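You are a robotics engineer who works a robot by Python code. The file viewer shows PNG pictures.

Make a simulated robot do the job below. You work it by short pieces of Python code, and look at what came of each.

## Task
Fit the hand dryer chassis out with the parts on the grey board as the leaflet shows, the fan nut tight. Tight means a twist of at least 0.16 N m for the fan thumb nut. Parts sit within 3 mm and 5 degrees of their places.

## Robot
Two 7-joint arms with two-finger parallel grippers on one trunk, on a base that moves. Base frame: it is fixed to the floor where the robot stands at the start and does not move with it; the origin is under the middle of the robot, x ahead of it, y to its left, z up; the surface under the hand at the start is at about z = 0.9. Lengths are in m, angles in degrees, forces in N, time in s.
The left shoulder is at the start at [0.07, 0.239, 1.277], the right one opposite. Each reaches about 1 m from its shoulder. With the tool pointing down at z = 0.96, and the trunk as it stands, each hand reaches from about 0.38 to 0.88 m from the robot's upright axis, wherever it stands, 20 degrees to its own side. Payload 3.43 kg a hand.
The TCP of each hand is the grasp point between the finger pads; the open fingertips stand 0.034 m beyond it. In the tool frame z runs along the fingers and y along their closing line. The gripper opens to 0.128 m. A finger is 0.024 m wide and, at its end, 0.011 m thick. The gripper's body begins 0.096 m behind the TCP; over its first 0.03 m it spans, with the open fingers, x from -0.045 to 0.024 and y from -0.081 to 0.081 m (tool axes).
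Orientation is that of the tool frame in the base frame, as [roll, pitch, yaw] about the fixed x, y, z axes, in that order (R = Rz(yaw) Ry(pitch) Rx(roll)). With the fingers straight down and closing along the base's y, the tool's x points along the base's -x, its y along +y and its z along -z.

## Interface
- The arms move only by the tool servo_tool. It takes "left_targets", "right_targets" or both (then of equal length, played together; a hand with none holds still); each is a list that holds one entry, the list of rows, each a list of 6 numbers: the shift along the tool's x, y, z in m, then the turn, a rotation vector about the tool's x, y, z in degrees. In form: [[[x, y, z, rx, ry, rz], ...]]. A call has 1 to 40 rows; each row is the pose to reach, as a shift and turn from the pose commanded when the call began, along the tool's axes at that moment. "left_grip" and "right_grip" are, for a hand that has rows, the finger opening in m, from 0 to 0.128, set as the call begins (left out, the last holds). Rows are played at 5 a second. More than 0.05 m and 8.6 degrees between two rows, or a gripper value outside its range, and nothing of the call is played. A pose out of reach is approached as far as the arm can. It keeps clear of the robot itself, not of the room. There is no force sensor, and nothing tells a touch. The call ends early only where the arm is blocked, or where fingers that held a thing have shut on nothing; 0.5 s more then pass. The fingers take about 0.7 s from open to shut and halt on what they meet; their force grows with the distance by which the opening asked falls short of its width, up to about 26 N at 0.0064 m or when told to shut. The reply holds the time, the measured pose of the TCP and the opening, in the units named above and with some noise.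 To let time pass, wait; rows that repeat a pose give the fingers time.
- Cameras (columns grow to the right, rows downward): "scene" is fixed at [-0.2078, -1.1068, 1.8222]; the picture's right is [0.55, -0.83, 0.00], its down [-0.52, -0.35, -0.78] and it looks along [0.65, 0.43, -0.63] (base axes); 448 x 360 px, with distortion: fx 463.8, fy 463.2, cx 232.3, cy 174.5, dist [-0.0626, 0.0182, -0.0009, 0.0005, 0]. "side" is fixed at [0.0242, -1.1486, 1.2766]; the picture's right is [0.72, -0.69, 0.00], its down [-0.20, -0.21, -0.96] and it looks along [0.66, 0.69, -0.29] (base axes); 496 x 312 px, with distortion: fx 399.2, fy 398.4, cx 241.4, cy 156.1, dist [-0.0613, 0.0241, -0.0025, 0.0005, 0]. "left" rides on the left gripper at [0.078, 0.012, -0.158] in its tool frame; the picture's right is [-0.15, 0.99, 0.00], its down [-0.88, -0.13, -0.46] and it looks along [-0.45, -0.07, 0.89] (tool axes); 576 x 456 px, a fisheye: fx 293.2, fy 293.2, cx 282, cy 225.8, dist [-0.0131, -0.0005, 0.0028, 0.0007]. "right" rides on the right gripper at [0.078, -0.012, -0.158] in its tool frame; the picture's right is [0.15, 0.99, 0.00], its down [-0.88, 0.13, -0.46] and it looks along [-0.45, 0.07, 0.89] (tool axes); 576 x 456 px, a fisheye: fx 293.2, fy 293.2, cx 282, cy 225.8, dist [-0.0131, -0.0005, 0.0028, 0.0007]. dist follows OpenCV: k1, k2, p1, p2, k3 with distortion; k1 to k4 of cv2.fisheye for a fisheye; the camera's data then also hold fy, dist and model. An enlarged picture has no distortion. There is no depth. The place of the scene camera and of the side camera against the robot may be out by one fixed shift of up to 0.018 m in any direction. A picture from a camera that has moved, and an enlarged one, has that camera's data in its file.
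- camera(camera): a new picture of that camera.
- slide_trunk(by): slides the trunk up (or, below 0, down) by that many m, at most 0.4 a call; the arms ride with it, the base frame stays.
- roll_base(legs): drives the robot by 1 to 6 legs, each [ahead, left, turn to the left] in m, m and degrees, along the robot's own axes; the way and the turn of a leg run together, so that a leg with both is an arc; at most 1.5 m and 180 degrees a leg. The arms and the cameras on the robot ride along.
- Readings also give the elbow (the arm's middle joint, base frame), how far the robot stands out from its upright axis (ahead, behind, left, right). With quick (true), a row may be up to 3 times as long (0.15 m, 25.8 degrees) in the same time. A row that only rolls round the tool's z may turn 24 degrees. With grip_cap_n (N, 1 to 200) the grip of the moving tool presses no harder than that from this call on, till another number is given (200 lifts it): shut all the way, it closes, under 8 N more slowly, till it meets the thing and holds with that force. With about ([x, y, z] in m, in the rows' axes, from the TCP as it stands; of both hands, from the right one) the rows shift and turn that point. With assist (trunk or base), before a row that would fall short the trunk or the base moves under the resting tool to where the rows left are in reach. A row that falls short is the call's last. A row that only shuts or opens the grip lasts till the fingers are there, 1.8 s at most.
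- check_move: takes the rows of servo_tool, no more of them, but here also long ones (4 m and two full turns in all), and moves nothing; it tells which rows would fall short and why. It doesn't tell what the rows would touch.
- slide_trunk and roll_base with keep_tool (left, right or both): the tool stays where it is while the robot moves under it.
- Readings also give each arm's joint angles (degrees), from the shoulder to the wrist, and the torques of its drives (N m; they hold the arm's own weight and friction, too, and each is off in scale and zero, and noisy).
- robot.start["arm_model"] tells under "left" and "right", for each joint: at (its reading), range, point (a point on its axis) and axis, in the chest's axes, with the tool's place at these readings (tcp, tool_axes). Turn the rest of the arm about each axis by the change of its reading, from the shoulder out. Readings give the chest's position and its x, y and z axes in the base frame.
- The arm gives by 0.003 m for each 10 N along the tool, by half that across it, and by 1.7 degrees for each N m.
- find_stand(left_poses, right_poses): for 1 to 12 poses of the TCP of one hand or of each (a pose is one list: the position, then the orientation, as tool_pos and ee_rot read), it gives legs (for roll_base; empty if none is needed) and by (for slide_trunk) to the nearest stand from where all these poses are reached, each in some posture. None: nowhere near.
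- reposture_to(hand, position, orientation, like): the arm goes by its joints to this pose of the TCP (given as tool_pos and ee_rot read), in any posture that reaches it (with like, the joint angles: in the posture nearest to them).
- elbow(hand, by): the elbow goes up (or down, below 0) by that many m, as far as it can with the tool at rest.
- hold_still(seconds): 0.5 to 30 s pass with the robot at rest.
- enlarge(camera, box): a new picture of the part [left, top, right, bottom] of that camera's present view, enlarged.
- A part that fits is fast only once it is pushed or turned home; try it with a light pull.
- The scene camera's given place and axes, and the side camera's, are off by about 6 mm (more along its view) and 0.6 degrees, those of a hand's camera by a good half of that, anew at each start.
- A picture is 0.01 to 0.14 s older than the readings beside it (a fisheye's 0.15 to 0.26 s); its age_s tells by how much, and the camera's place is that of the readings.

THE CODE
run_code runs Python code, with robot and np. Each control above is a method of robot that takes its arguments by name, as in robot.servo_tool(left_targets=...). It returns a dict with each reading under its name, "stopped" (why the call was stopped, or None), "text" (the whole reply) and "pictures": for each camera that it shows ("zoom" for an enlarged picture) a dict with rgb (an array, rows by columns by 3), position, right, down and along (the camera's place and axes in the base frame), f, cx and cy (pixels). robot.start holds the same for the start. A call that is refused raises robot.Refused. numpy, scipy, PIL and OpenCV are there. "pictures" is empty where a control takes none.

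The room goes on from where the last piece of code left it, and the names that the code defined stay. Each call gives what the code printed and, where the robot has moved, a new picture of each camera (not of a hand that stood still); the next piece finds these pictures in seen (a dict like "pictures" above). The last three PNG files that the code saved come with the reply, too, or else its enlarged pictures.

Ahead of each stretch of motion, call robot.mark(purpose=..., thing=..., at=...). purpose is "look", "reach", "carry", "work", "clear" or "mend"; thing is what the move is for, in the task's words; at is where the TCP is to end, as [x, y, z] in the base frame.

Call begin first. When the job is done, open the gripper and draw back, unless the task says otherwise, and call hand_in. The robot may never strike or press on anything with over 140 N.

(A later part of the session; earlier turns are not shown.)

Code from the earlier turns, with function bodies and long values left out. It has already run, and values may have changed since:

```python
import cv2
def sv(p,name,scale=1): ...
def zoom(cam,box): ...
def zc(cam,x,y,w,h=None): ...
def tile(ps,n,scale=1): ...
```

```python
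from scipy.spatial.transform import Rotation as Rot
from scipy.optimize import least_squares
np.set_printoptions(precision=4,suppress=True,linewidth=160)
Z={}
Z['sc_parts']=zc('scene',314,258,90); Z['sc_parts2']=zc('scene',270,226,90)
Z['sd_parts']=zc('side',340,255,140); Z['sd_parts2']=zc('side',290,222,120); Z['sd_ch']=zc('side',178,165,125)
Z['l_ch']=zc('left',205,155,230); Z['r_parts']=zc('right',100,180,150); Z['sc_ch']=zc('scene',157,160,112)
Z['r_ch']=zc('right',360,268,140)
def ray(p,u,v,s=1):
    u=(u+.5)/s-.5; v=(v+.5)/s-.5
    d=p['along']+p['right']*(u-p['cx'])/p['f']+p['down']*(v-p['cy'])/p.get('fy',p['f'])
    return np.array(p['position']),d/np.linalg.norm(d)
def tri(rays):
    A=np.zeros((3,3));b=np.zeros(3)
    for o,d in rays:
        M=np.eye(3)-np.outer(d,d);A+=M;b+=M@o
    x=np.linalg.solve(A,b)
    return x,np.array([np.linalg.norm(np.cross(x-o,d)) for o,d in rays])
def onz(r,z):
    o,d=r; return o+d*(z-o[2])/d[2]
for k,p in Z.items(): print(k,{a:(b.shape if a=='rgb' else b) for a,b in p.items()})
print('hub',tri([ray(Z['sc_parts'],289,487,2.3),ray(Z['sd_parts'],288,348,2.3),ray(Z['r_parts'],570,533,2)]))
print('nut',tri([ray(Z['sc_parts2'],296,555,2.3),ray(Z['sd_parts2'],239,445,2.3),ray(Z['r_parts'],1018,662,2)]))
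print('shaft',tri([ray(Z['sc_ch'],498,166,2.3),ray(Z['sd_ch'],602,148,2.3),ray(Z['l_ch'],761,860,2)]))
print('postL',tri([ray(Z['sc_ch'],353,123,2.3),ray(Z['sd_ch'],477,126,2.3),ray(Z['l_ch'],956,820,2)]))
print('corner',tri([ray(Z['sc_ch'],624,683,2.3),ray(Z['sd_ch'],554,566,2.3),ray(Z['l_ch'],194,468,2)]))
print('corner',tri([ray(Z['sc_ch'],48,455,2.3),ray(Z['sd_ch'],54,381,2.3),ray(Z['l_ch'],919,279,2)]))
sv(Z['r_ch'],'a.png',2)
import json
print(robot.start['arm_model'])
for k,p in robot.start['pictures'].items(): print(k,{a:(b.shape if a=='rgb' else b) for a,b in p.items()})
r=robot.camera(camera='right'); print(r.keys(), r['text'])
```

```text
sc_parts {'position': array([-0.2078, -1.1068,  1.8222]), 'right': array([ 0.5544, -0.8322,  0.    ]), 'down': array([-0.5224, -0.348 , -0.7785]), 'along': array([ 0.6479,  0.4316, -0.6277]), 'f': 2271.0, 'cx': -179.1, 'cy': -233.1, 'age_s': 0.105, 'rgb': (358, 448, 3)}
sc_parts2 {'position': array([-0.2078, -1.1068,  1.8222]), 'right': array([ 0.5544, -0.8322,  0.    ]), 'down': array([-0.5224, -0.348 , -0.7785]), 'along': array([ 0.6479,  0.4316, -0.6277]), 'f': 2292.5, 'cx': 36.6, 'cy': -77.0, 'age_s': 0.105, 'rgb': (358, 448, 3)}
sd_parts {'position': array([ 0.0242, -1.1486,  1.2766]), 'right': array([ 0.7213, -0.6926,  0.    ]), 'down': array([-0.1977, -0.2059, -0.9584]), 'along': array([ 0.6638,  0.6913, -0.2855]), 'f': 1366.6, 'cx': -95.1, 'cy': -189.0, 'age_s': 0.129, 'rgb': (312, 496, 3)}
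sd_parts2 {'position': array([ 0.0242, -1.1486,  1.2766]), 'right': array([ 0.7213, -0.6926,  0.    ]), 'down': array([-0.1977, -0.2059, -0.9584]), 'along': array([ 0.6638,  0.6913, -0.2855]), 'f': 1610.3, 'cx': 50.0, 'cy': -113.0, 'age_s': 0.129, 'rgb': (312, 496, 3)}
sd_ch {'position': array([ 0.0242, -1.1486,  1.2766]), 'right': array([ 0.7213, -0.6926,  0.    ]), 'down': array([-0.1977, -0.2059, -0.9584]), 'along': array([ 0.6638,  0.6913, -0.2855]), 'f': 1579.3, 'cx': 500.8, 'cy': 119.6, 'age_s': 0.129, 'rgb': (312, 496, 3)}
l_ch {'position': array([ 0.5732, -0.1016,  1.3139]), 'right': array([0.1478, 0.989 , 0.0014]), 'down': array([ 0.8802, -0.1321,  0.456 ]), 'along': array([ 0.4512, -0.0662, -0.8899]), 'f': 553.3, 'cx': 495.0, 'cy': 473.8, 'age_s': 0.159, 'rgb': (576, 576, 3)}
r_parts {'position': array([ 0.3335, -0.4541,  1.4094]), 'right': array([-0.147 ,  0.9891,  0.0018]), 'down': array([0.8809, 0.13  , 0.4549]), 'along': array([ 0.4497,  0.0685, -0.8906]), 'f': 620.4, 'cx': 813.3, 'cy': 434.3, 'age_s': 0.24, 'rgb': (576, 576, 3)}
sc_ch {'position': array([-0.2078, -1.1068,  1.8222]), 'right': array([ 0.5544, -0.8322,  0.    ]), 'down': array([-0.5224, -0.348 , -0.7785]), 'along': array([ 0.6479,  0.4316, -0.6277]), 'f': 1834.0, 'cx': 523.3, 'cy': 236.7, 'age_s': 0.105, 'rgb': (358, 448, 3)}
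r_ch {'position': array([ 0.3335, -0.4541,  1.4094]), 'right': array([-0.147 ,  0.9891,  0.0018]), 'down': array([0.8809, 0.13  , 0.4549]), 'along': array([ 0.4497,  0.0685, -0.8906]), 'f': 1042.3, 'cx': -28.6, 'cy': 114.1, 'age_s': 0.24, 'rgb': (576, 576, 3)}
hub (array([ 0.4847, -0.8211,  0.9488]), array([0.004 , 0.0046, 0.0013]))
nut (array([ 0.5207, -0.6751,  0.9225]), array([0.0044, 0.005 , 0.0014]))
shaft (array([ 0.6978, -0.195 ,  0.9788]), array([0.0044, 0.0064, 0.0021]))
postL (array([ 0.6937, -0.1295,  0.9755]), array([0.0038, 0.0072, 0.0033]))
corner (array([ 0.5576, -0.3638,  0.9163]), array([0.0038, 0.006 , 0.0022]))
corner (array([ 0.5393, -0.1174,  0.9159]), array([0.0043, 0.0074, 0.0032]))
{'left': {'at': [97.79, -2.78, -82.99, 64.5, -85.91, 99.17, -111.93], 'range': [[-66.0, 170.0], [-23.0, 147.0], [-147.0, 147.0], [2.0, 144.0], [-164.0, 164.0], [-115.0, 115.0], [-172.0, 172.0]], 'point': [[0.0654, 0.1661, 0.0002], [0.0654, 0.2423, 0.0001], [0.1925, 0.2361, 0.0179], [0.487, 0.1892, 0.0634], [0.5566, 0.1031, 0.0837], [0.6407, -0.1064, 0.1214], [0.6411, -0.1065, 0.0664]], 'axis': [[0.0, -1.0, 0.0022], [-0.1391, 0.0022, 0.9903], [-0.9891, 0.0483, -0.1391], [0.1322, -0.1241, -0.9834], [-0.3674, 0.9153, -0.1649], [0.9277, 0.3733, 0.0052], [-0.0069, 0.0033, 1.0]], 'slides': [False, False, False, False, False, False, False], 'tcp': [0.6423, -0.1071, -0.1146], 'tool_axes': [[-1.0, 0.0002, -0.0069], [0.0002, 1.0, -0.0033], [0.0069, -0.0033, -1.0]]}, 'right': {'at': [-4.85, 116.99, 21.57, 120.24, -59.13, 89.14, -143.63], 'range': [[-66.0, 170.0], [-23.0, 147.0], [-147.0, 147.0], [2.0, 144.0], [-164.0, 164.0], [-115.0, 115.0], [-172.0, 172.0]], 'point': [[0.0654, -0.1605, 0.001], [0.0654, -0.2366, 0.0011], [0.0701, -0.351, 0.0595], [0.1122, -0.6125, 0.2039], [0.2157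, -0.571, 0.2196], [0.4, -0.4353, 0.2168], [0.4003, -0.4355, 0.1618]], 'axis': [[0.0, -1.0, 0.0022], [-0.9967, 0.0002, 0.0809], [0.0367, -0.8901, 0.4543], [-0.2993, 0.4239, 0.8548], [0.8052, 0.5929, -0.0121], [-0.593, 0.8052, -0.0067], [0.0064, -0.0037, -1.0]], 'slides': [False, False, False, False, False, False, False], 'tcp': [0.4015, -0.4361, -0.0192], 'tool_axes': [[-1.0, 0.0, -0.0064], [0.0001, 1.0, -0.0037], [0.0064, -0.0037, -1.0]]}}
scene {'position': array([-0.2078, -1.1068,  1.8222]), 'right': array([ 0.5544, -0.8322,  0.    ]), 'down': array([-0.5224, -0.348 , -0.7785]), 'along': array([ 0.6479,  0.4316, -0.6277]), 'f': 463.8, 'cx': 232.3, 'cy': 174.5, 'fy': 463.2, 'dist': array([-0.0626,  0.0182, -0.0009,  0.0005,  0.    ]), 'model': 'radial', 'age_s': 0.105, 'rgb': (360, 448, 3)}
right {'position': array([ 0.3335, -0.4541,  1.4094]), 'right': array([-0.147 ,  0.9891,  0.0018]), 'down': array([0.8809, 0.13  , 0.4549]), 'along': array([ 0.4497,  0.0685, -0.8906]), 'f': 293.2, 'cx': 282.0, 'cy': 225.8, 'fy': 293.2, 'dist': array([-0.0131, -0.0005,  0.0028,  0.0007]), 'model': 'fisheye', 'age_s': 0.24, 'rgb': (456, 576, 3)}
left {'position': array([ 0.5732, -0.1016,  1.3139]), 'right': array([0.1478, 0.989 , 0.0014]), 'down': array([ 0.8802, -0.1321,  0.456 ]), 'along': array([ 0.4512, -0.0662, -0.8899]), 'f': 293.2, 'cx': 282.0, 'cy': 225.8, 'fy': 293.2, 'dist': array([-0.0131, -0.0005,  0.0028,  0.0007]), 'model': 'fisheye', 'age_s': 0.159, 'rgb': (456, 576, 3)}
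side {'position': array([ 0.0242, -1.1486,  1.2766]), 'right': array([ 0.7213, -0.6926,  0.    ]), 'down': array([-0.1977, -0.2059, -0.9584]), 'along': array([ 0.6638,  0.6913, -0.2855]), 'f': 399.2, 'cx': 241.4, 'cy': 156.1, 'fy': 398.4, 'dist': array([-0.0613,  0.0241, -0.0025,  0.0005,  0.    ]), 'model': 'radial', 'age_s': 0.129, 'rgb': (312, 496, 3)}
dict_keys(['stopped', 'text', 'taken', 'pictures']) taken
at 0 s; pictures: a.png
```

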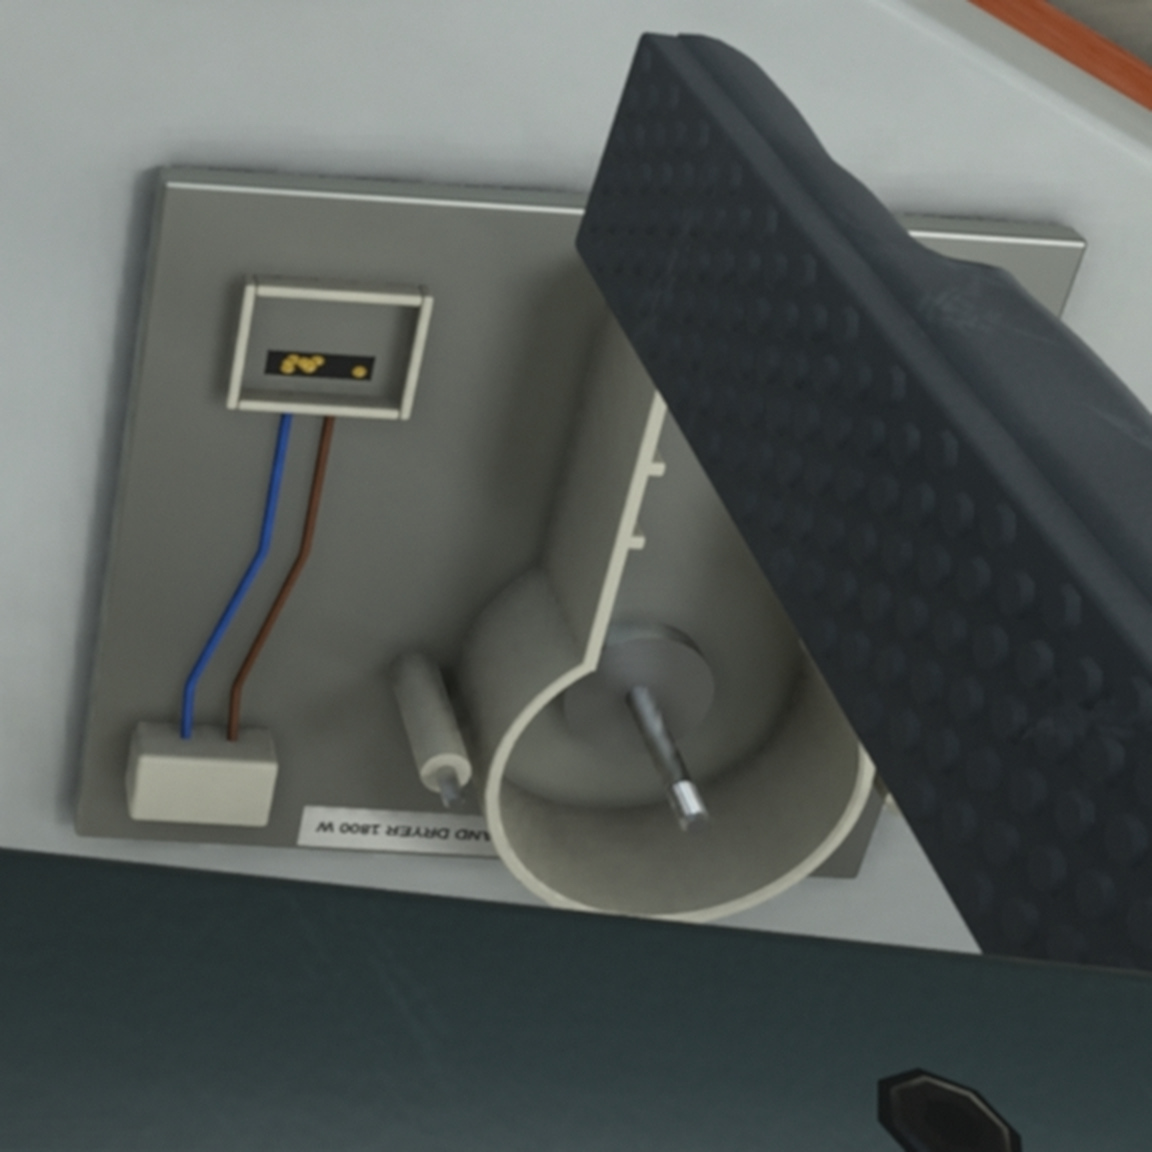

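```python
camof=lambda k:{'sc':'scene','sd':'side','l':'left','r':'right'}[k.split('_')[0]]
def camR(p): 
    R=np.array([p['right'],p['down'],p['along']]).T
    U,_,V=np.linalg.svd(R); return U@V
CAL={c:np.zeros(6) for c in ['scene','side','left','right']}  # in camera axes: shift, rotvec(rad)
def corr(p,c):
    R=camR(p); return np.array(p['position'])+R@c[:3], R@Rot.from_rotvec(c[3:6]).as_matrix()
def proj(p,X,c):
    o,R=corr(p,c); q=(np.atleast_2d(X)-o)@R
    return np.c_[p['cx']+p['f']*q[:,0]/q[:,2],p['cy']+p['f']*q[:,1]/q[:,2]]
obs=[]
def add(name,**kw):
    for k,(u,v) in kw.items():
        s=2.3 if k[:2] in('sc','sd') else 2
        obs.append((name,k,(u+.5)/s-.5,(v+.5)/s-.5))
add('A',sc_ch=(624,683),sd_ch=(554,566),l_ch=(194,468),r_ch=(165,183))
add('B',sc_ch=(48,455),sd_ch=(54,381),l_ch=(919,279),r_ch=(1084,244))
add('C',sc_ch=(991,327),sd_ch=(1115,372),r_ch=(76,833))
add('D',l_ch=(1057,925),r_ch=(857,877))
add('shaft',sc_ch=(498,166),sd_ch=(602,148),l_ch=(761,860),r_ch=(694,822))
add('pinL',sc_ch=(353,123),sd_ch=(477,126),l_ch=(956,820))
add('pinR',sc_ch=(652,227),sd_ch=(738,192),r_ch=(453,799))
add('s1',sc_ch=(606,597),sd_ch=(563,494),l_ch=(283,533),r_ch=(246,283))
add('s2',sc_ch=(486,552),sd_ch=(457,456),l_ch=(423,498),r_ch=(433,296))
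add('s3',sc_ch=(555,492),sd_ch=(558,425),l_ch=(471,613),r_ch=(409,418))
add('s4',sc_ch=(673,537),sd_ch=(669,461),l_ch=(338,645),r_ch=(227,408))
add('hub',sc_parts=(289,487),sd_parts=(288,348),r_parts=(570,533),sd_parts2=(711,663))
add('nut',sc_parts2=(296,555),sd_parts2=(239,445),r_parts=(1018,662))
add('ear1',sc_parts2=(570,574),sd_parts2=(555,511),r_parts=(910,722),sc_parts=(70,208),sd_parts=(154,220))
add('ear2',sc_parts2=(882,269),sd_parts2=(984,333),sd_parts=(519,68))
add('filt',sc_parts2=(189,225),sd_parts2=(223,203))
add('h1',sc_parts=(682,79),sd_parts=(770,81),r_parts=(553,881))
add('h2',sc_parts=(739,52),sd_parts=(836,68),r_parts=(544,911))
add('h3',sc_parts=(927,226),sd_parts=(1030,197),r_parts=(376,836))
add('h4',sc_parts=(869,257),sd_parts=(962,209),r_parts=(383,804))
add('g1',sc_parts=(423,206),sd_parts=(471,131),r_parts=(600,730))
add('g3',sc_parts=(623,381),sd_parts=(664,265),r_parts=(417,659))
add('y2',sc_parts=(640,254),sd_parts=(722,259),r_parts=(585,791))
add('y3',sc_parts=(778,372),sd_parts=(865,356),r_parts=(471,746))
add('y4',sc_parts=(679,435),sd_parts=(742,389))
add('t1',sc_parts=(685,323),sd_parts=(765,309),r_parts=(529,754))
add('t2',sc_parts=(617,333),sd_parts=(686,306),r_parts=(551,736))
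add('t3',sc_parts=(668,373),sd_parts=(739,341),r_parts=(512,719))
names=list(dict.fromkeys(o[0] for o in obs))
P0={n:tri([ray(Z[k],u,v) for nn,k,u,v in obs if nn==n])[0] for n in names}
cams=list(CAL)
def res(x):
    C={c:x[6*i:6*i+6] for i,c in enumerate(cams)}; P=x[24:].reshape(-1,3); r=[]
    for n,k,u,v in obs: r+=list((proj(Z[k],P[names.index(n)],C[camof(k)])[0]-[u,v])/0.8)
    for c in cams:
        s=[.012]*3+[.008]*3 if c in('scene','side') else [.002]*3+[.004]*3
        r+=list(C[c]/s)
    return np.array(r)
s=least_squares(res,np.r_[np.zeros(24),np.concatenate([P0[n] for n in names])],x_scale=.001)
print(np.sqrt(np.mean(s.fun**2)))
for i,c in enumerate(cams): CAL[c]=s.x[6*i:6*i+6]; print(c,CAL[c])
P={n:s.x[24+3*i:27+3*i] for i,n in enumerate(names)}
for n in names: print(n,P[n])
D=lambda a,b:(round(np.linalg.norm(P[a]-P[b])*1000,1),round(np.degrees(np.arctan2(*(P[b]-P[a])[[1,0]])),1))
for a,b in [('A','B'),('A','C'),('B','D'),('pinR','pinL'),('ear1','ear2'),('s1','s2'),('s2','s3'),('h4','h1'),('h3','h2'),('h4','h3'),('h1','h2'),('g3','g1'),('y3','y2'),('y4','y3')]: print(a,b,D(a,b))
```

```text
0.4739417706284834
scene [-0.0035 -0.0024  0.0102 -0.0016 -0.0001 -0.0001]
side [ 0.005  -0.0008  0.0106  0.0007  0.0016  0.0045]
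left [ 0.0012  0.     -0.0001  0.0005  0.0007 -0.0015]
right [-0.0014 -0.0007 -0.0005 -0.0007 -0.0025  0.0016]
A [ 0.5603 -0.3634  0.917 ]
B [ 0.5426 -0.1176  0.917 ]
C [ 0.7858 -0.3476  0.9172]
D [ 0.7669 -0.1017  0.9187]
shaft [ 0.701  -0.1951  0.9781]
pinL [ 0.6969 -0.1294  0.9747]
pinR [ 0.7057 -0.2609  0.9748]
s1 [ 0.5828 -0.3377  0.9255]
s2 [ 0.5796 -0.2881  0.925 ]
s3 [ 0.6172 -0.2855  0.9252]
s4 [ 0.6209 -0.3351  0.9253]
hub [ 0.4833 -0.8206  0.953 ]
nut [ 0.5201 -0.676   0.9262]
ear1 [ 0.5574 -0.7274  0.9171]
ear2 [ 0.6893 -0.7406  0.9162]
filt [ 0.5937 -0.5992  0.9323]
h1 [ 0.6213 -0.8451  0.972 ]
h2 [ 0.6363 -0.8523  0.9722]
h3 [ 0.6102 -0.9084  0.9721]
h4 [ 0.595  -0.9014  0.9722]
g1 [ 0.554  -0.8137  0.9719]
g3 [ 0.5329 -0.8719  0.9721]
y2 [ 0.5968 -0.8505  0.9402]
y3 [ 0.582  -0.8908  0.9402]
y4 [ 0.5533 -0.8799  0.9401]
t1 [ 0.5826 -0.8681  0.9412]
t2 [ 0.5718 -0.8566  0.9415]
t3 [ 0.5675 -0.8709  0.9411]
A B (np.float64(246.4), np.float64(94.1))
A C (np.float64(226.0), np.float64(4.0))
B D (np.float64(224.9), np.float64(4.1))
pinR pinL (np.float64(131.8), np.float64(93.8))
ear1 ear2 (np.float64(132.5), np.float64(-5.7))
s1 s2 (np.float64(49.7), np.float64(93.6))
s2 s3 (np.float64(37.7), np.float64(4.0))
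h4 h1 (np.float64(62.1), np.float64(65.0))
h3 h2 (np.float64(61.9), np.float64(65.0))
h4 h3 (np.float64(16.7), np.float64(-24.8))
h1 h2 (np.float64(16.7), np.float64(-25.5))
g3 g1 (np.float64(61.9), np.float64(70.1))
y3 y2 (np.float64(43.0), np.float64(69.9))
y4 y3 (np.float64(30.8), np.float64(-20.7))
at 0 s; pictures: none, as the robot has not moved
```

```python
a=zc('scene',209,91,30); b=zc('scene',207,118,34); c=zc('scene',240,146,40); d=zc('scene',274,106,34)
sv(tile([a,b,c,d],2,1.4),'a.png')
sv(zc('side',258,125,70),'b.png',2.3)
sv(zc('side',345,250,70),'c.png',2.3)
```

```text
at 0 s; pictures: a.png, b.png, c.png
```

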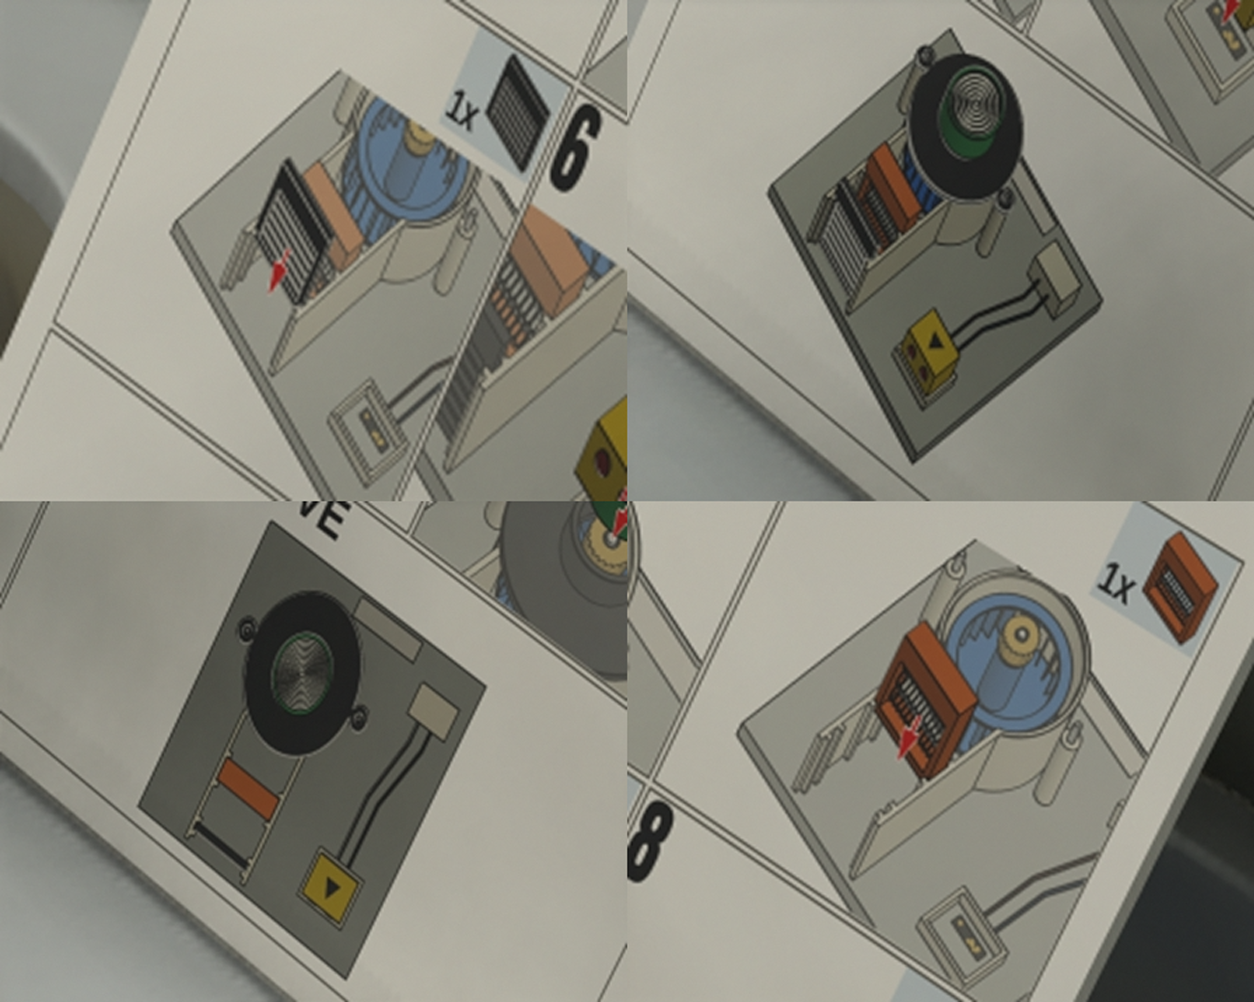

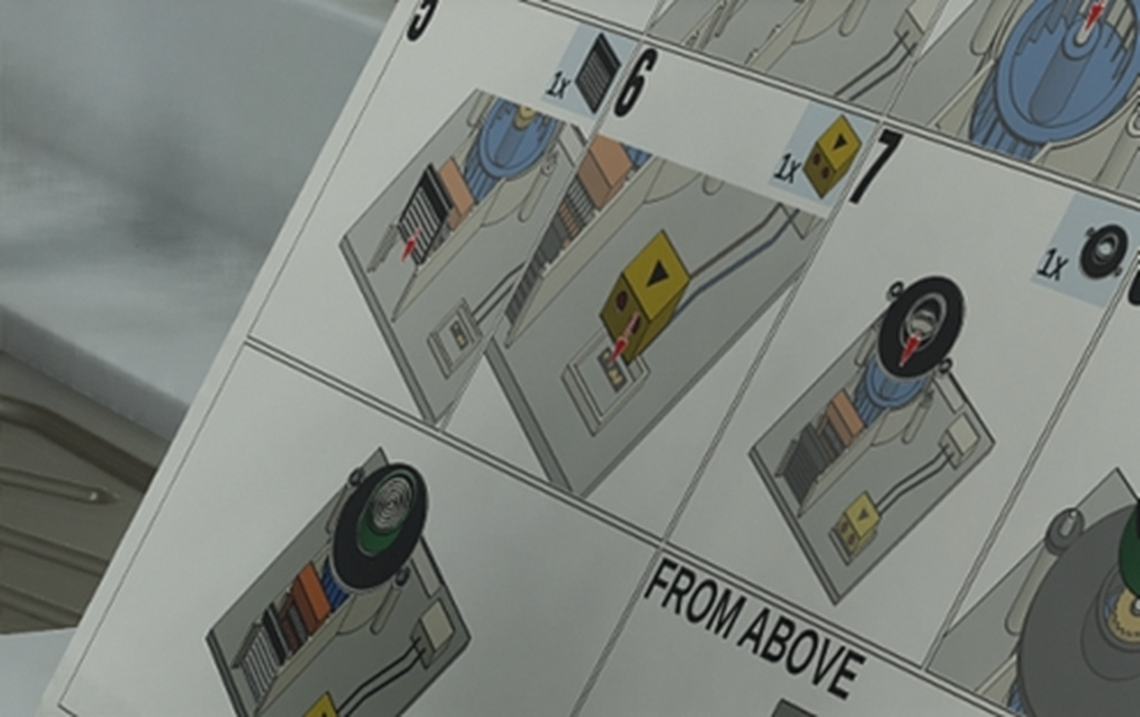

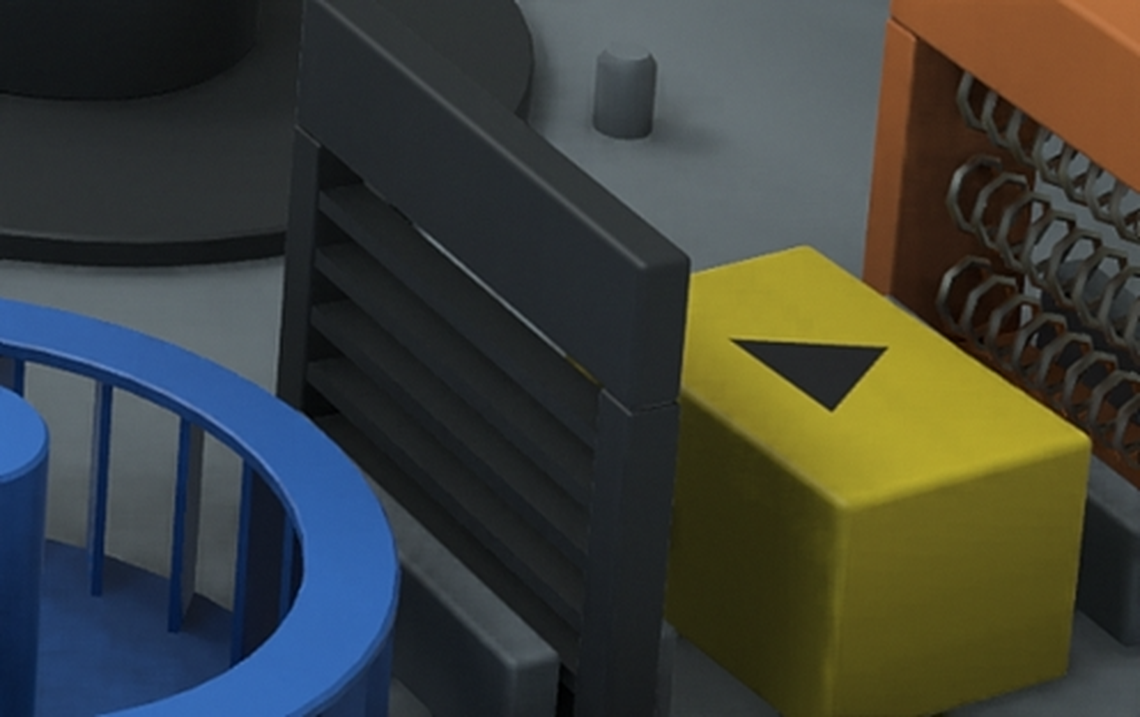

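```python
def rayc(p,u,v,c,s=1):
    u=(u+.5)/s-.5; v=(v+.5)/s-.5
    o,R=corr(p,c)
    if 'dist' in p:
        K=np.array([[p['f'],0,p['cx']],[0,p['fy'],p['cy']],[0,0,1.]]); pt=np.array([[[u,v]]],float)
        x,y=(cv2.fisheye.undistortPoints(pt,K,np.array(p['dist'])) if p['model']=='fisheye' else cv2.undistortPoints(pt,K,np.array(p['dist'])))[0,0]
    else: x,y=(u-p['cx'])/p['f'],(v-p['cy'])/p['f']
    d=R@np.array([x,y,1]); return o,d/np.linalg.norm(d)
S0=robot.start['pictures']
for uv in [(40,15),(200,75),(300,123),(400,183),(500,262)]: print('edge',onz(rayc(S0['right'],*uv,CAL['right']),0.905))
for a,b in [((218,41),(264,71)),((297,88),(337,82)),((255,174),(283,187)),((186,117),(226,146))]:
    print('leaflet',tri([rayc(S0['scene'],*a,CAL['scene']),rayc(S0['side'],*b,CAL['side'])]))
print('tap',onz(rayc(S0['side'],205,124,CAL['side']),0.91))
def Rpsi(psi): return Rot.from_euler('xyz',[180,0,180+psi],degrees=True).as_matrix()
def eul(R): return list(Rot.from_matrix(R).as_euler('xyz',degrees=True))
poses=[[0.483,-0.82,0.97]+eul(Rpsi(-110)),[0.616,-0.877,0.985]+eul(Rpsi(-115)),[0.616,-0.877,1.08]+eul(Rpsi(-115)),[0.70,-0.195,1.08]+eul(Rpsi(-86)),[0.70,-0.195,0.98]+eul(Rpsi(-86)),[0.56,-0.205,0.99]+eul(Rpsi(-86))]
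print(robot.find_stand(right_poses=[[float(x) for x in p] for p in poses])['text'])
help(robot.servo_tool)
print([m for m in dir(robot) if not m.startswith('_')])
```

```text
edge [ 0.1682 -0.9947  0.905 ]
edge [ 0.3245 -0.597   0.905 ]
edge [ 0.3893 -0.4162  0.905 ]
edge [ 0.4647 -0.208   0.905 ]
edge [0.6115 0.1678 0.905 ]
leaflet (array([ 1.0582, -0.1974,  1.1656]), array([0.0012, 0.0012]))
leaflet (array([ 0.9033, -0.5881,  1.1683]), array([0.0001, 0.0001]))
leaflet (array([ 0.7732, -0.5326,  0.9088]), array([0.0012, 0.0012]))
leaflet (array([ 0.9114, -0.1559,  0.9176]), array([0.0025, 0.0025]))
tap [1.1177 0.2096 0.91  ]
legs: [[0.15, -0.225, 0.0]]
by: 0.1
Help on function call in module __main__:

call(**given)

['Refused', 'start']
at 0 s; pictures: scene, side
```

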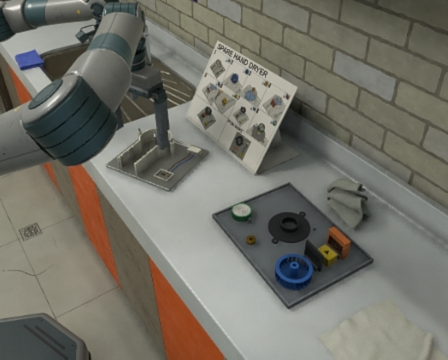

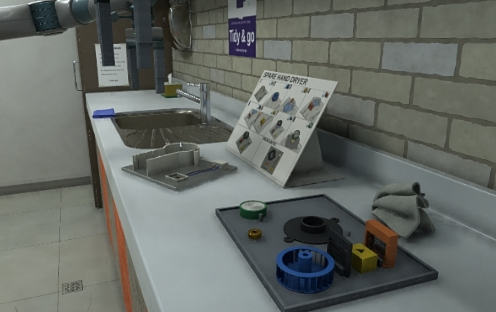

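```python
STATE={'r':robot.start,'n':0}
def zs(cam,x,y,w):
    p=zc(cam,x,y,w,w if cam in('left','right') else None); p['cam']=cam; p['n']=STATE['n']; return p
for k in Z: Z[k]['cam']=camof(k); Z[k]['n']=0
Z['l_a']=zs('left',235,195,100); Z['l_b']=zs('left',200,120,100); Z['l_c']=zs('left',142,138,90)
Z['r_a']=zs('right',335,245,80); Z['r_b']=zs('right',370,285,80)
Z['sd_a']=zs('side',168,160,82); Z['sd_b']=zs('side',195,175,82)
Z['sc_a']=zs('scene',145,155,74); Z['sc_b']=zs('scene',175,168,74)
Z['r_f1']=zs('right',175,200,90);Z['r_f2']=zs('right',390,225,90)
sv(tile([Z['l_a'],Z['l_b'],Z['l_c'],Z['r_b']],2),'a.png')
sv(Z['sd_a'],'b.png',2.5)
sv(tile([Z['r_f1'],Z['r_f2']],2),'c.png')
```

```text
at 0 s; pictures: a.png, b.png, c.png
```

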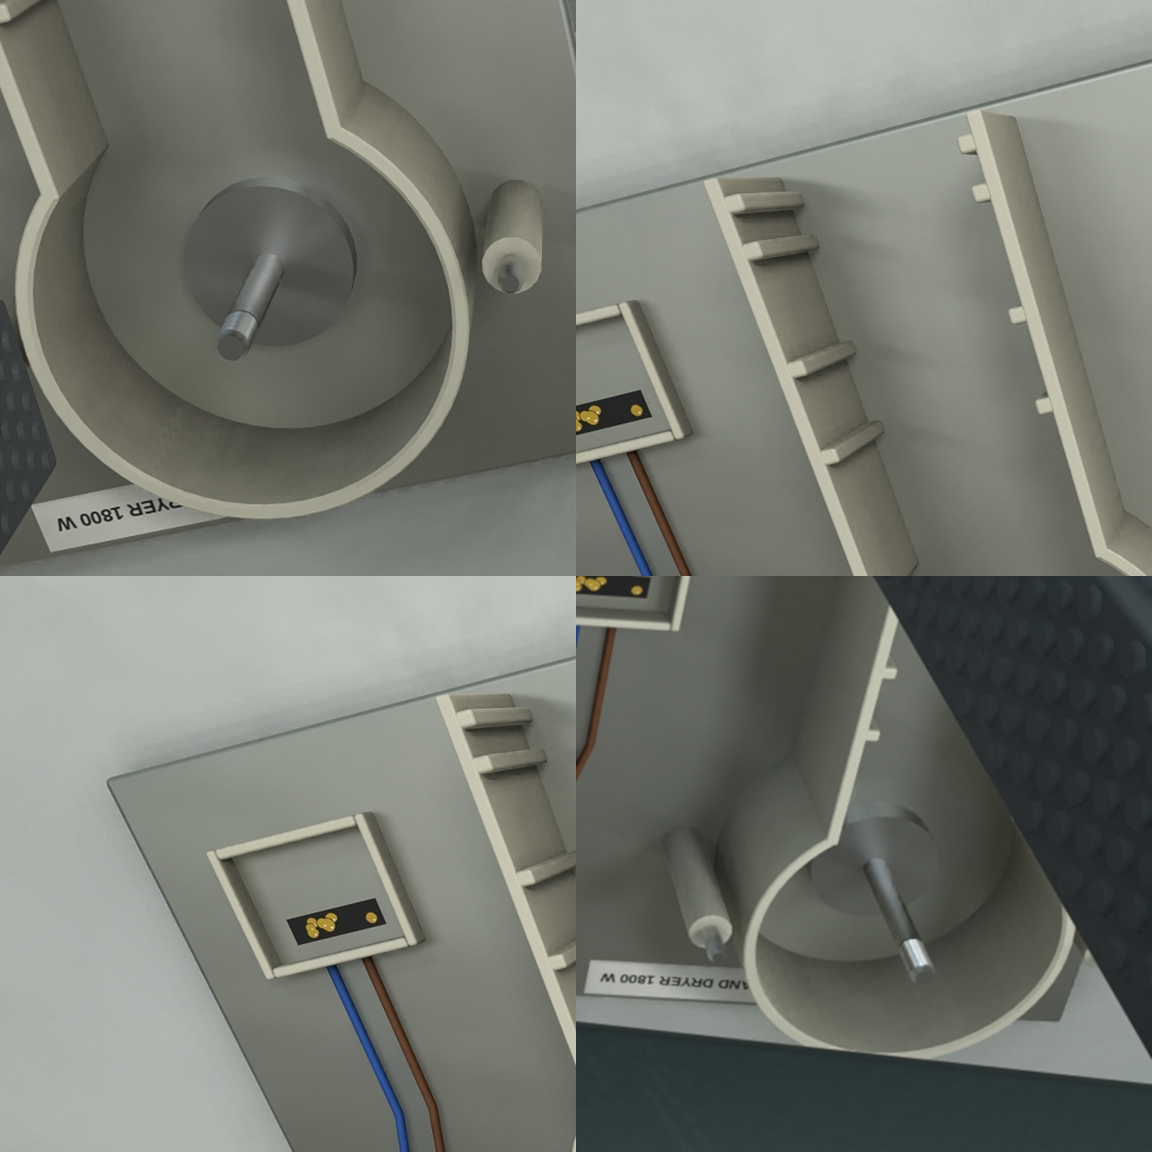

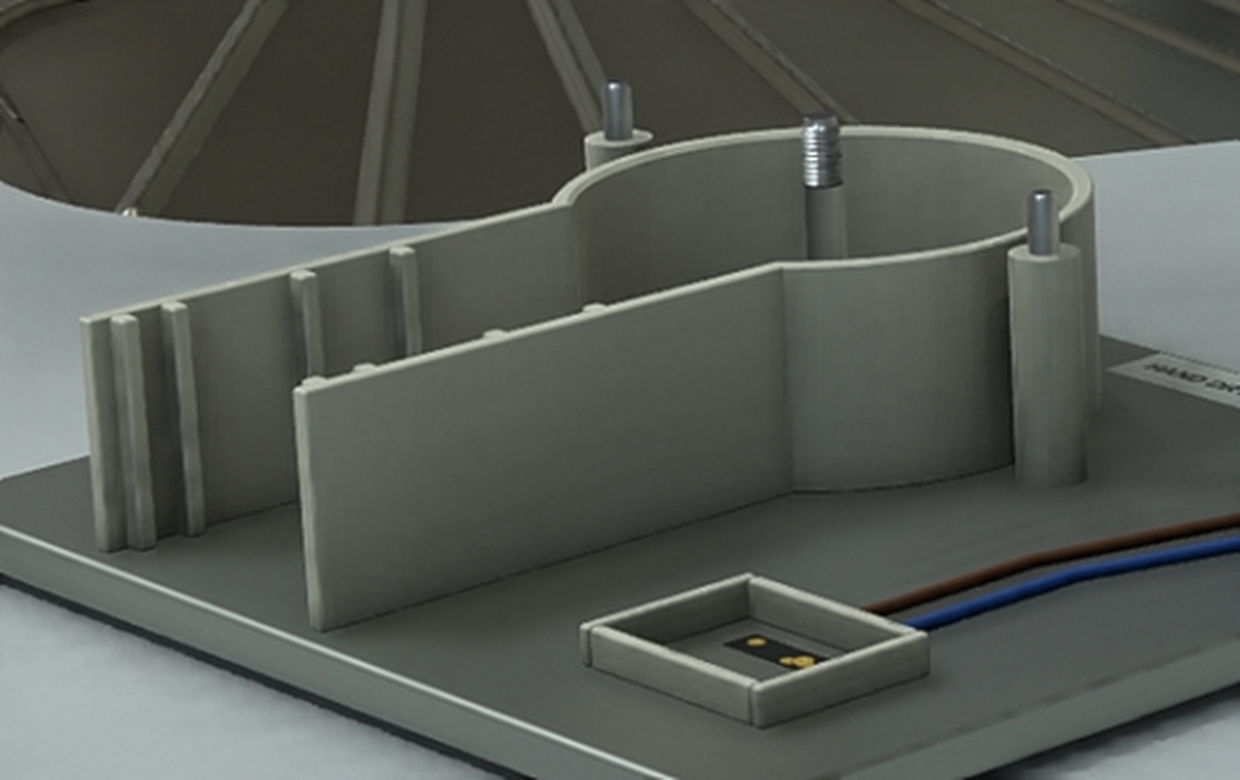

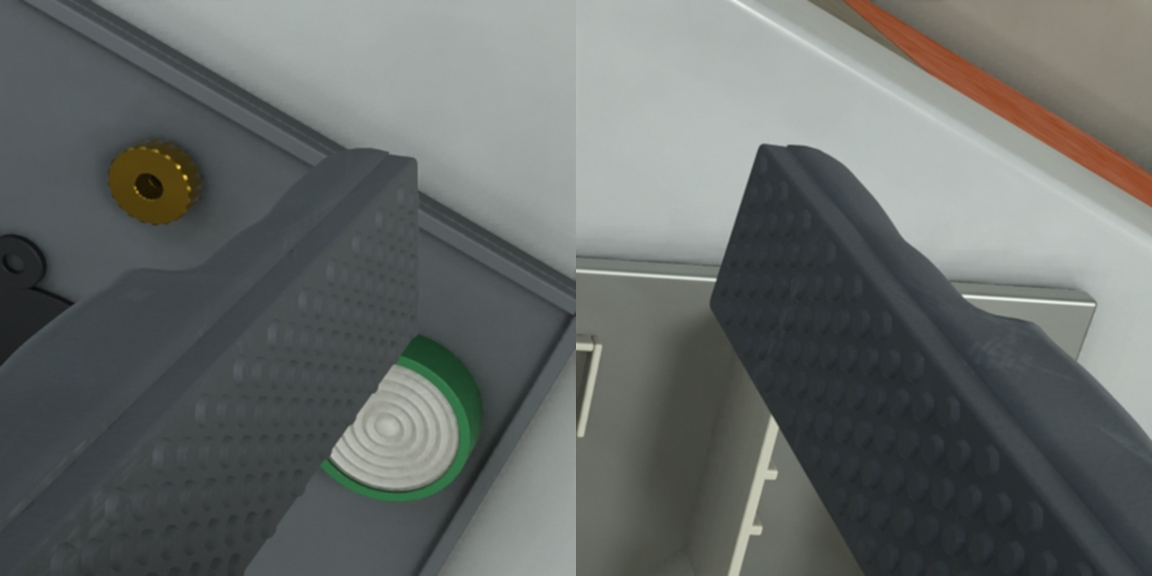

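```python
def Rz(a): return Rot.from_euler('z',a,degrees=True).as_matrix()
O=np.array([0.701,-0.1951,0]); loc=lambda X:(X-O)@Rz(4.0)
def rc(k,u,v,s=1): return rayc(Z[k],u,v,CAL[Z[k]['cam']],s)
for nm,a,b in [('rib1L',(968-576,144),(124,317)),('rib2L',(982-576,193),(175,304)),('rib3L',(1018-576,315),(302,273)),('rib4L',(1045-576,405),(402,250))]:
    X,e=tri([rc('l_b',*a),rc('sd_a',*b,2.5)]); print(nm,loc(X),e)
X,e=tri([rc('l_a',511,263),rc('sd_a',619,137,2.5)]); print('post',loc(X),e)
zw=0.965
for nm,a in [('rib1R',(736,204)),('rib2R',(752,252)),('rib3R',(797,369)),('rib4R',(831,457)),('endRo',(704,182)),('endRi',(718,179)),('endLi',(967,114)),('endLo',(981,111)),('ribtipL',(1009,317))]:
    print(nm,loc(onz(rc('l_b',a[0]-576,a[1]),zw)))
for a in [(15,290),(32,290),(260,503),(260,517),(453,320),(469,320)]:
    X=loc(onz(rc('l_a',*a),zw)); print(np.hypot(*X[:2]))
for a in [(183,265),(356,265),(270,186),(270,346)]:
    print('boss',loc(onz(rc('l_a',*a),0.921)))
# fingertips in tool frame
def Rt(r,h): return Rot.from_euler('xyz',r[h+'_ee_rot'],degrees=True).as_matrix()
R0=Rt(robot.start,'right'); p0=np.array(robot.start['right_tool_pos'])
for k,u,v in [('r_f1',417,159),('r_f1',418,332),('r_f2',761-576,144),('r_f2',709-576,304)]:
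    o,d=rayc(Z[k],u,v,np.zeros(6)); print(onz(((o-p0)@R0,d@R0),0.034))
print((Z['r_f1']['position']-p0)@R0, camR(Z['r_f1']).T@R0)
R0l=Rt(robot.start,'left'); p0l=np.array(robot.start['left_tool_pos'])
print((Z['l_a']['position']-p0l)@R0l, camR(Z['l_a']).T@R0l)
```

```text
rib1L [-0.1421  0.0303  0.963 ] [0.0001 0.0001]
rib2L [-0.1312  0.0302  0.9631] [0.0002 0.0002]
rib3L [-0.1026  0.0303  0.963 ] [0.0001 0.0001]
rib4L [-0.0797  0.0303  0.9626] [0.0002 0.0002]
post [0.0003 0.0656 0.9633] [0.0003 0.0003]
rib1R [-0.1419 -0.0291  0.965 ]
rib2R [-0.131  -0.0296  0.965 ]
rib3R [-0.1025 -0.0292  0.965 ]
rib4R [-0.0796 -0.029   0.965 ]
endRo [-0.1481 -0.0347  0.965 ]
endRi [-0.148  -0.0311  0.965 ]
endLi [-0.1482  0.0326  0.965 ]
endLo [-0.148  0.036  0.965]
ribtipL [-0.1028  0.0283  0.965 ]
0.052754950355715285
0.04882010641048056
0.04870395899700004
0.052714928564077106
0.05038660593507183
0.05417574514507232
boss [-0.0034 -0.0228  0.921 ]
boss [0.0063 0.0215 0.921 ]
boss [-0.019   0.0058  0.921 ]
boss [ 0.0235 -0.0074  0.921 ]
[ 0.0108 -0.0653  0.034 ]
[-0.0132 -0.0651  0.034 ]
[0.0112 0.0671 0.034 ]
[-0.0125  0.067   0.034 ]
[ 0.0767 -0.0124 -0.1571] [[ 0.1453  0.9894 -0.0016]
 [-0.8804  0.1285 -0.4564]
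 [-0.4514  0.0677  0.8898]]
[ 0.077   0.0104 -0.1575] [[-0.1478  0.989   0.0021]
 [-0.8801 -0.1305 -0.4565]
 [-0.4512 -0.0693  0.8897]]
at 0 s; pictures: none, as the robot has not moved
```

```python
from scipy.ndimage import map_coordinates, gaussian_filter
Q={}; SIG={}; PRI={}
def setq(sig=None,**kw):
    for k,v in kw.items():
        Q[k]=float(v); PRI[k]=float(v)
        if sig is not None: SIG[k]=sig
for c in cams:
    s=[.012]*3+[.008]*3 if c in('scene','side') else [.002]*3+[.004]*3
    for i in range(6): Q[f'{c}{i}']=CAL[c][i]; PRI[f'{c}{i}']=0; SIG[f'{c}{i}']=s[i]
def ck(c): return [f'{c}{i}' for i in range(6)]
def vcal(p,q=None):
    q=q or Q
    c=np.array([q[k] for k in ck(p['cam'])])
    k0=f"{p['cam']}@{p['n']}_"
    if k0+'0' in q: c=c+np.array([q[k0+str(i)] for i in range(6)])
    return c
def vpose(p,q=None):
    if '_R' not in p: p['_R']=camR(p)
    c=vcal(p,q); R=p['_R']
    return np.array(p['position'])+R@c[:3], R@cv2.Rodrigues(c[3:6])[0]
def pj(p,X,oR=None):
    o,R=oR or vpose(p); x=(np.atleast_2d(X)-o)@R
    return np.c_[p['cx']+p['f']*x[:,0]/x[:,2],p['cy']+p['f']*x[:,1]/x[:,2]]
def rv(p,u,v,s=1):
    if isinstance(p,str): p=Z[p]
    return rayc(p,u,v,vcal(p),s)
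def Rz(a):
    a=np.radians(a);c,s=np.cos(a),np.sin(a); return np.array([[c,-s,0],[s,c,0],[0,0,1.]])
# curves: (points, tangents, inward dirs, polarity)  polarity +1: inside brighter, -1 darker, 0 any
def circ(c,r,a0=0,a1=360,n=36,inn=-1,pol=1):
    a=np.radians(a0+(a1-a0)*(np.arange(n)+.5)/n); e=np.c_[np.cos(a),np.sin(a),0*a]
    return (np.array(c)+r*e,np.c_[-e[:,1],e[:,0],0*a],inn*e,np.full(n,pol))
def seg(a,b,inn,n=8,pol=1,m=0.08):
    a=np.array(a,float);b=np.array(b,float);t=m+(1-2*m)*(np.arange(n)+.5)/n
    d=(b-a)/np.linalg.norm(b-a)
    return (a+t[:,None]*(b-a),np.tile(d,(n,1)),np.tile(np.array(inn,float),(n,1)),np.full(n,pol))
def cyl(c,r,z0,z1,o,n=4,pol=0,sides=(1,-1)):
    d=np.array([o[0]-c[0],o[1]-c[1],0]);L=np.linalg.norm(d);d/=L;t=np.array([-d[1],d[0],0]);out=[]
    k=min(r/L,.99)
    for s in sides:
        e=d*k+s*t*np.sqrt(1-k*k);b=np.array([c[0],c[1],0])+r*e
        out.append(seg(b+[0,0,z0],b+[0,0,z1],-e,n,pol))
    return cat(out)
def cat(cs): return tuple(np.concatenate([c[i] for c in cs]) for i in range(4))
def rect(cx,cy,hx,hy,z,n=6,sg=1,pol=1):
    return cat([seg([cx-hx,cy+s*hy,z],[cx+hx,cy+s*hy,z],[0,-s*sg,0],n,pol) for s in(1,-1)]+[seg([cx+s*hx,cy-hy,z],[cx+s*hx,cy+hy,z],[-s*sg,0,0],n,pol) for s in(1,-1)])
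def xf(c,R,t): return (c[0]@R.T+t,c[1]@R.T,c[2]@R.T,c[3])
def pose(q,n):
    R=Rz(q[n+'.yaw'])
    if n+'.rx' in q: R=cv2.Rodrigues(np.radians([q[n+'.rx'],q[n+'.ry'],0.]))[0]@R
    return R,np.array([q[n+'.x'],q[n+'.y'],q[n+'.z']])
def setpose(n,p,yaw=0,tilt=False):
    for k,v in zip('xyz',p): Q[n+'.'+k]=float(v)
    Q[n+'.yaw']=float(yaw)
    if tilt: Q[n+'.rx']=0.;Q[n+'.ry']=0.
def pk(n,ks='x y z yaw'): return [n+'.'+k for k in ks.split()]
# chassis frame: origin on the shaft axis at the height of the wall tops
setpose('ch',[0.701,-0.1951,0.963],4.0)
setq(ri=.0495,ro=.0535,wi=.032,wo=.0355,xe=-.148,xg=-.1366,gg=.004,xh=-.091,gh=.010,rt=.003,rp=.028,py=.066,pr=.007,pz=0.,pinr=.0028,pinz=.012,shr=.004,shz=.015,
     sx=-.1085,sy=-.1092,shx=.019,shy=.025,st=.0025,sz=-.038,plz=-.046,px0=-.152,px1=.074,py0=-.158,py1=.088)
def m_ch(q,o,parts='ring duct ribs sock posts pins shaft'):
    cs=[];parts=parts.split()
    if 'ring' in parts:
        cs+=[circ([0,0,0],q['ro'],-132,132,50,-1),circ([0,0,0],q['ri'],-135,135,50,1)]
    for s in(1,-1):
        if 'duct' in parts:
            cs+=[seg([q['xe'],s*q['wo'],0],[-.042,s*q['wo'],0],[0,-s,0],20,1,.02),seg([-.076,s*q['wi'],0],[-.04,s*q['wi'],0],[0,s,0],8),seg([-.128,s*q['wi'],0],[-.106,s*q['wi'],0],[0,s,0],8),seg([-.099,s*q['wi'],0],[-.083,s*q['wi'],0],[0,s,0],4)]
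        if 'ribs' in parts:
            for xc,g in((q['xg'],q['gg']),(q['xh'],q['gh'])):
                for t in(1,-1):
                    a=xc+t*g;b=a+t*q['rt']
                    cs+=[seg([a,s*q['rp'],0],[a,s*q['wi'],0],[t,0,0],1),seg([b,s*q['rp'],0],[b,s*q['wi'],0],[-t,0,0],1),seg([a,s*q['rp'],0],[b,s*q['rp'],0],[0,s,0],1)]
        if 'posts' in parts: cs+=[circ([0,s*q['py'],q['pz']],q['pr'],n=12)]
        if 'pins' in parts: cs+=[cyl([0,s*q['py']],q['pinr'],.003,q['pinz']-.001,o,4)]
    if 'shaft' in parts: cs+=[cyl([0,0],q['shr'],-.01,q['shz']-.001,o,8)]
    if 'sock' in parts: cs+=[rect(q['sx'],q['sy'],q['shx'],q['shy'],q['sz']),rect(q['sx'],q['sy'],q['shx']-q['st'],q['shy']-q['st'],q['sz'],sg=-1)]
    if 'plate' in parts: cs+=[rect((q['px0']+q['px1'])/2,(q['py0']+q['py1'])/2,(q['px1']-q['px0'])/2,(q['py1']-q['py0'])/2,q['plz'],14,1,0)]
    return cat(cs)
def curves(q,it,oR):
    R,t=pose(q,it['obj']); return xf(it['m'](q,(oR[0]-t)@R,**it.get('kw',{})),R,t)
def IT(view,obj,m,mask=None,chan=None,**kw): return dict(p=Z[view] if isinstance(view,str) else view,obj=obj,m=m,mask=mask,chan=chan,kw=kw)
def chanimg(p,chan):
    key='_g'+str(chan)
    if key not in p:
        im=p['rgb'].astype(float); g=im.mean(2) if chan is None else im@np.array(chan,float)
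        p[key]=gaussian_filter(g,.6)
    return p[key]
def match(it,w,thr=2.5):
    p=it['p'];oR=vpose(p);X,T,I,pol=curves(Q,it,oR)
    u=pj(p,X,oR);t=pj(p,X+1e-4*T,oR)-u;t/=np.linalg.norm(t,axis=1)[:,None]+1e-12
    n=np.c_[-t[:,1],t[:,0]];n*=np.sign(((pj(p,X+1e-4*I,oR)-u)*n).sum(1))[:,None]
    H,W=p['rgb'].shape[:2];ok=(u[:,0]>3)&(u[:,0]<W-4)&(u[:,1]>3)&(u[:,1]<H-4)
    if it['mask'] is not None:
        for poly in it['mask']:
            ok&=np.array([cv2.pointPolygonTest(np.array(poly,np.float32),(float(a),float(b)),False)<0 for a,b in u])
    s=np.arange(-w-.5,w+.51,.25);g=chanimg(p,it['chan']);pr=0
    for k in(-1.5,-.5,.5,1.5):
        pts=u[:,None]+s[None,:,None]*n[:,None]+k*t[:,None]
        pr=pr+map_coordinates(g,[pts[...,1],pts[...,0]],order=3,mode='nearest',prefilter=False)/4
    gr=np.gradient(pr,.25,axis=1);gr=np.where(pol[:,None]==0,abs(gr),gr*pol[:,None])
    pkm=np.zeros_like(gr,bool);pkm[:,1:-1]=(gr[:,1:-1]>=gr[:,:-2])&(gr[:,1:-1]>=gr[:,2:])
    sc=np.where(pkm,gr*np.exp(-.5*(s/w)**2),-1e9);j=sc.argmax(1).clip(1,len(s)-2);i=np.arange(len(u))
    a,b,c=gr[i,j-1],gr[i,j],gr[i,j+1];d=s[j]+.25*np.clip(.5*(a-c)/(a-2*b+c-1e-9),-1,1)
    ok&=(b>thr)&pkm[i,j]
    it['M']=(ok,u+d[:,None]*n,n)
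def itres(q,it):
    p=it['p'];oR=vpose(p,q);ok,m,n=it['M']
    return ((pj(p,curves(q,it,oR)[0][ok],oR)-m[ok])*n[ok]).sum(1)
def fit(items,keys,ws=(5,3,2),extra=None,thr=2.5,verbose=True,sigma=.5):
    keys=list(dict.fromkeys(keys))
    for w in ws:
        for it in items: match(it,w,thr)
        def f(x):
            q=dict(Q);q.update(zip(keys,x))
            r=np.concatenate([itres(q,it)/sigma for it in items]); r=np.sign(r)*np.sqrt(2*np.log1p(r*r/2))
            pr=[(q[k]-PRI[k])/SIG[k] for k in keys if k in SIG]
            return np.r_[r,pr,extra(q) if extra else []]
        x0=np.array([Q[k] for k in keys]);sc=np.array([.3 if k.split('.')[-1] in('yaw','rx','ry') else .001 for k in keys])
        s=least_squares(lambda y:np.r_[f(x0+y*sc),y*.02],np.zeros(len(keys)),max_nfev=12,diff_step=None)
        Q.update(zip(keys,map(float,x0+s.x*sc)))
    sd=np.sqrt(np.diag(np.linalg.inv(s.jac.T@s.jac)))*sc
    if verbose:
        print(' '.join(f"{it['M'][0].sum()}:{np.sqrt(np.mean(itres(Q,it)**2)) if it['M'][0].any() else 0:.2f}" for it in items))
        print('  '.join(f'{k}={Q[k]:.4f}({e:.4f})' for k,e in zip(keys,sd)))
def over(items,scale=2,box=None,gain=1):
    if isinstance(items,dict): items=[items]
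    p=items[0]['p'];im=cv2.resize(np.clip(p['rgb']*float(gain),0,255).astype(np.uint8),None,fx=scale,fy=scale,interpolation=cv2.INTER_CUBIC)
    for it in items:
        oR=vpose(p);u=(pj(p,curves(Q,it,oR)[0],oR)+.5)*scale-.5
        ok=it['M'][0] if 'M' in it and len(it['M'][0])==len(u) else np.ones(len(u),bool)
        for (a,b),k in zip(u,ok):
            if abs(a)<1e4 and abs(b)<1e4: cv2.circle(im,(int(a*8),int(b*8)),10,(255,0,0) if k else (0,255,255),-1,cv2.LINE_AA,3)
    return im
chI=[IT('l_a','ch',m_ch,mask=[[(-50,200),(8,290),(60,460),(0,570)]]),IT('l_b','ch',m_ch),IT('l_c','ch',m_ch),
     IT('r_b','ch',m_ch,mask=[[(290,0),(576,0),(576,480)]]),IT('r_a','ch',m_ch,parts='sock'),
     IT('sd_a','ch',m_ch,parts='ring duct sock pins shaft posts'),IT('sc_a','ch',m_ch,mask=[[(255,0),(365,0),(355,170),(280,180)]]),IT('sc_b','ch',m_ch,parts='sock')]
shape='ri ro wi wo xg gg xh gh rt rp py pr pz pinr shr sx sy shx shy st sz'.split()
import time;t=time.time()
fit(chI,pk('ch')+shape+sum([ck(c) for c in cams],[]),ws=(4,2.5,1.5));print(time.time()-t)
sv(tile([over(chI[i],1) for i in(0,1,2,3)],2),'a.png');sv(over(chI[5],2.5),'b.png');sv(over(chI[6],2.5),'c.png')
```

```text
155:0.31 128:0.30 93:0.21 169:0.53 48:0.14 276:0.53 236:0.30 48:0.13
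ch.x=0.7020(0.0020)  ch.y=-0.1945(0.0016)  ch.z=0.9643(0.0025)  ch.yaw=4.1169(0.1319)  ri=0.0495(0.0002)  ro=0.0536(0.0003)  wi=0.0319(0.0002)  wo=0.0356(0.0002)  xg=-0.1372(0.0007)  gg=0.0036(0.0000)  xh=-0.0915(0.0005)  gh=0.0096(0.0001)  rt=0.0037(0.0001)  rp=0.0279(0.0001)  py=0.0655(0.0003)  pr=0.0069(0.0000)  pz=0.0005(0.0001)  pinr=0.0029(0.0000)  shr=0.0039(0.0000)  sx=-0.1091(0.0006)  sy=-0.1092(0.0005)  shx=0.0191(0.0001)  shy=0.0251(0.0001)  st=0.0027(0.0000)  sz=-0.0379(0.0002)  scene0=-0.0006(0.0033)  scene1=-0.0006(0.0023)  scene2=0.0133(0.0055)  scene3=0.0008(0.0008)  scene4=-0.0022(0.0019)  scene5=0.0006(0.0016)  side0=0.0063(0.0030)  side1=-0.0010(0.0023)  side2=0.0135(0.0045)  side3=0.0024(0.0006)  side4=0.0003(0.0023)  side5=0.0018(0.0008)  left0=0.0012(0.0018)  left1=0.0010(0.0015)  left2=-0.0004(0.0015)  left3=0.0006(0.0008)  left4=0.0015(0.0015)  left5=-0.0014(0.0020)  right0=-0.0012(0.0016)  right1=-0.0018(0.0015)  right2=-0.0003(0.0015)  right3=-0.0047(0.0010)  right4=-0.0022(0.0013)  right5=0.0022(0.0021)
9.731088638305664
at 0 s; pictures: a.png, b.png, c.png
```

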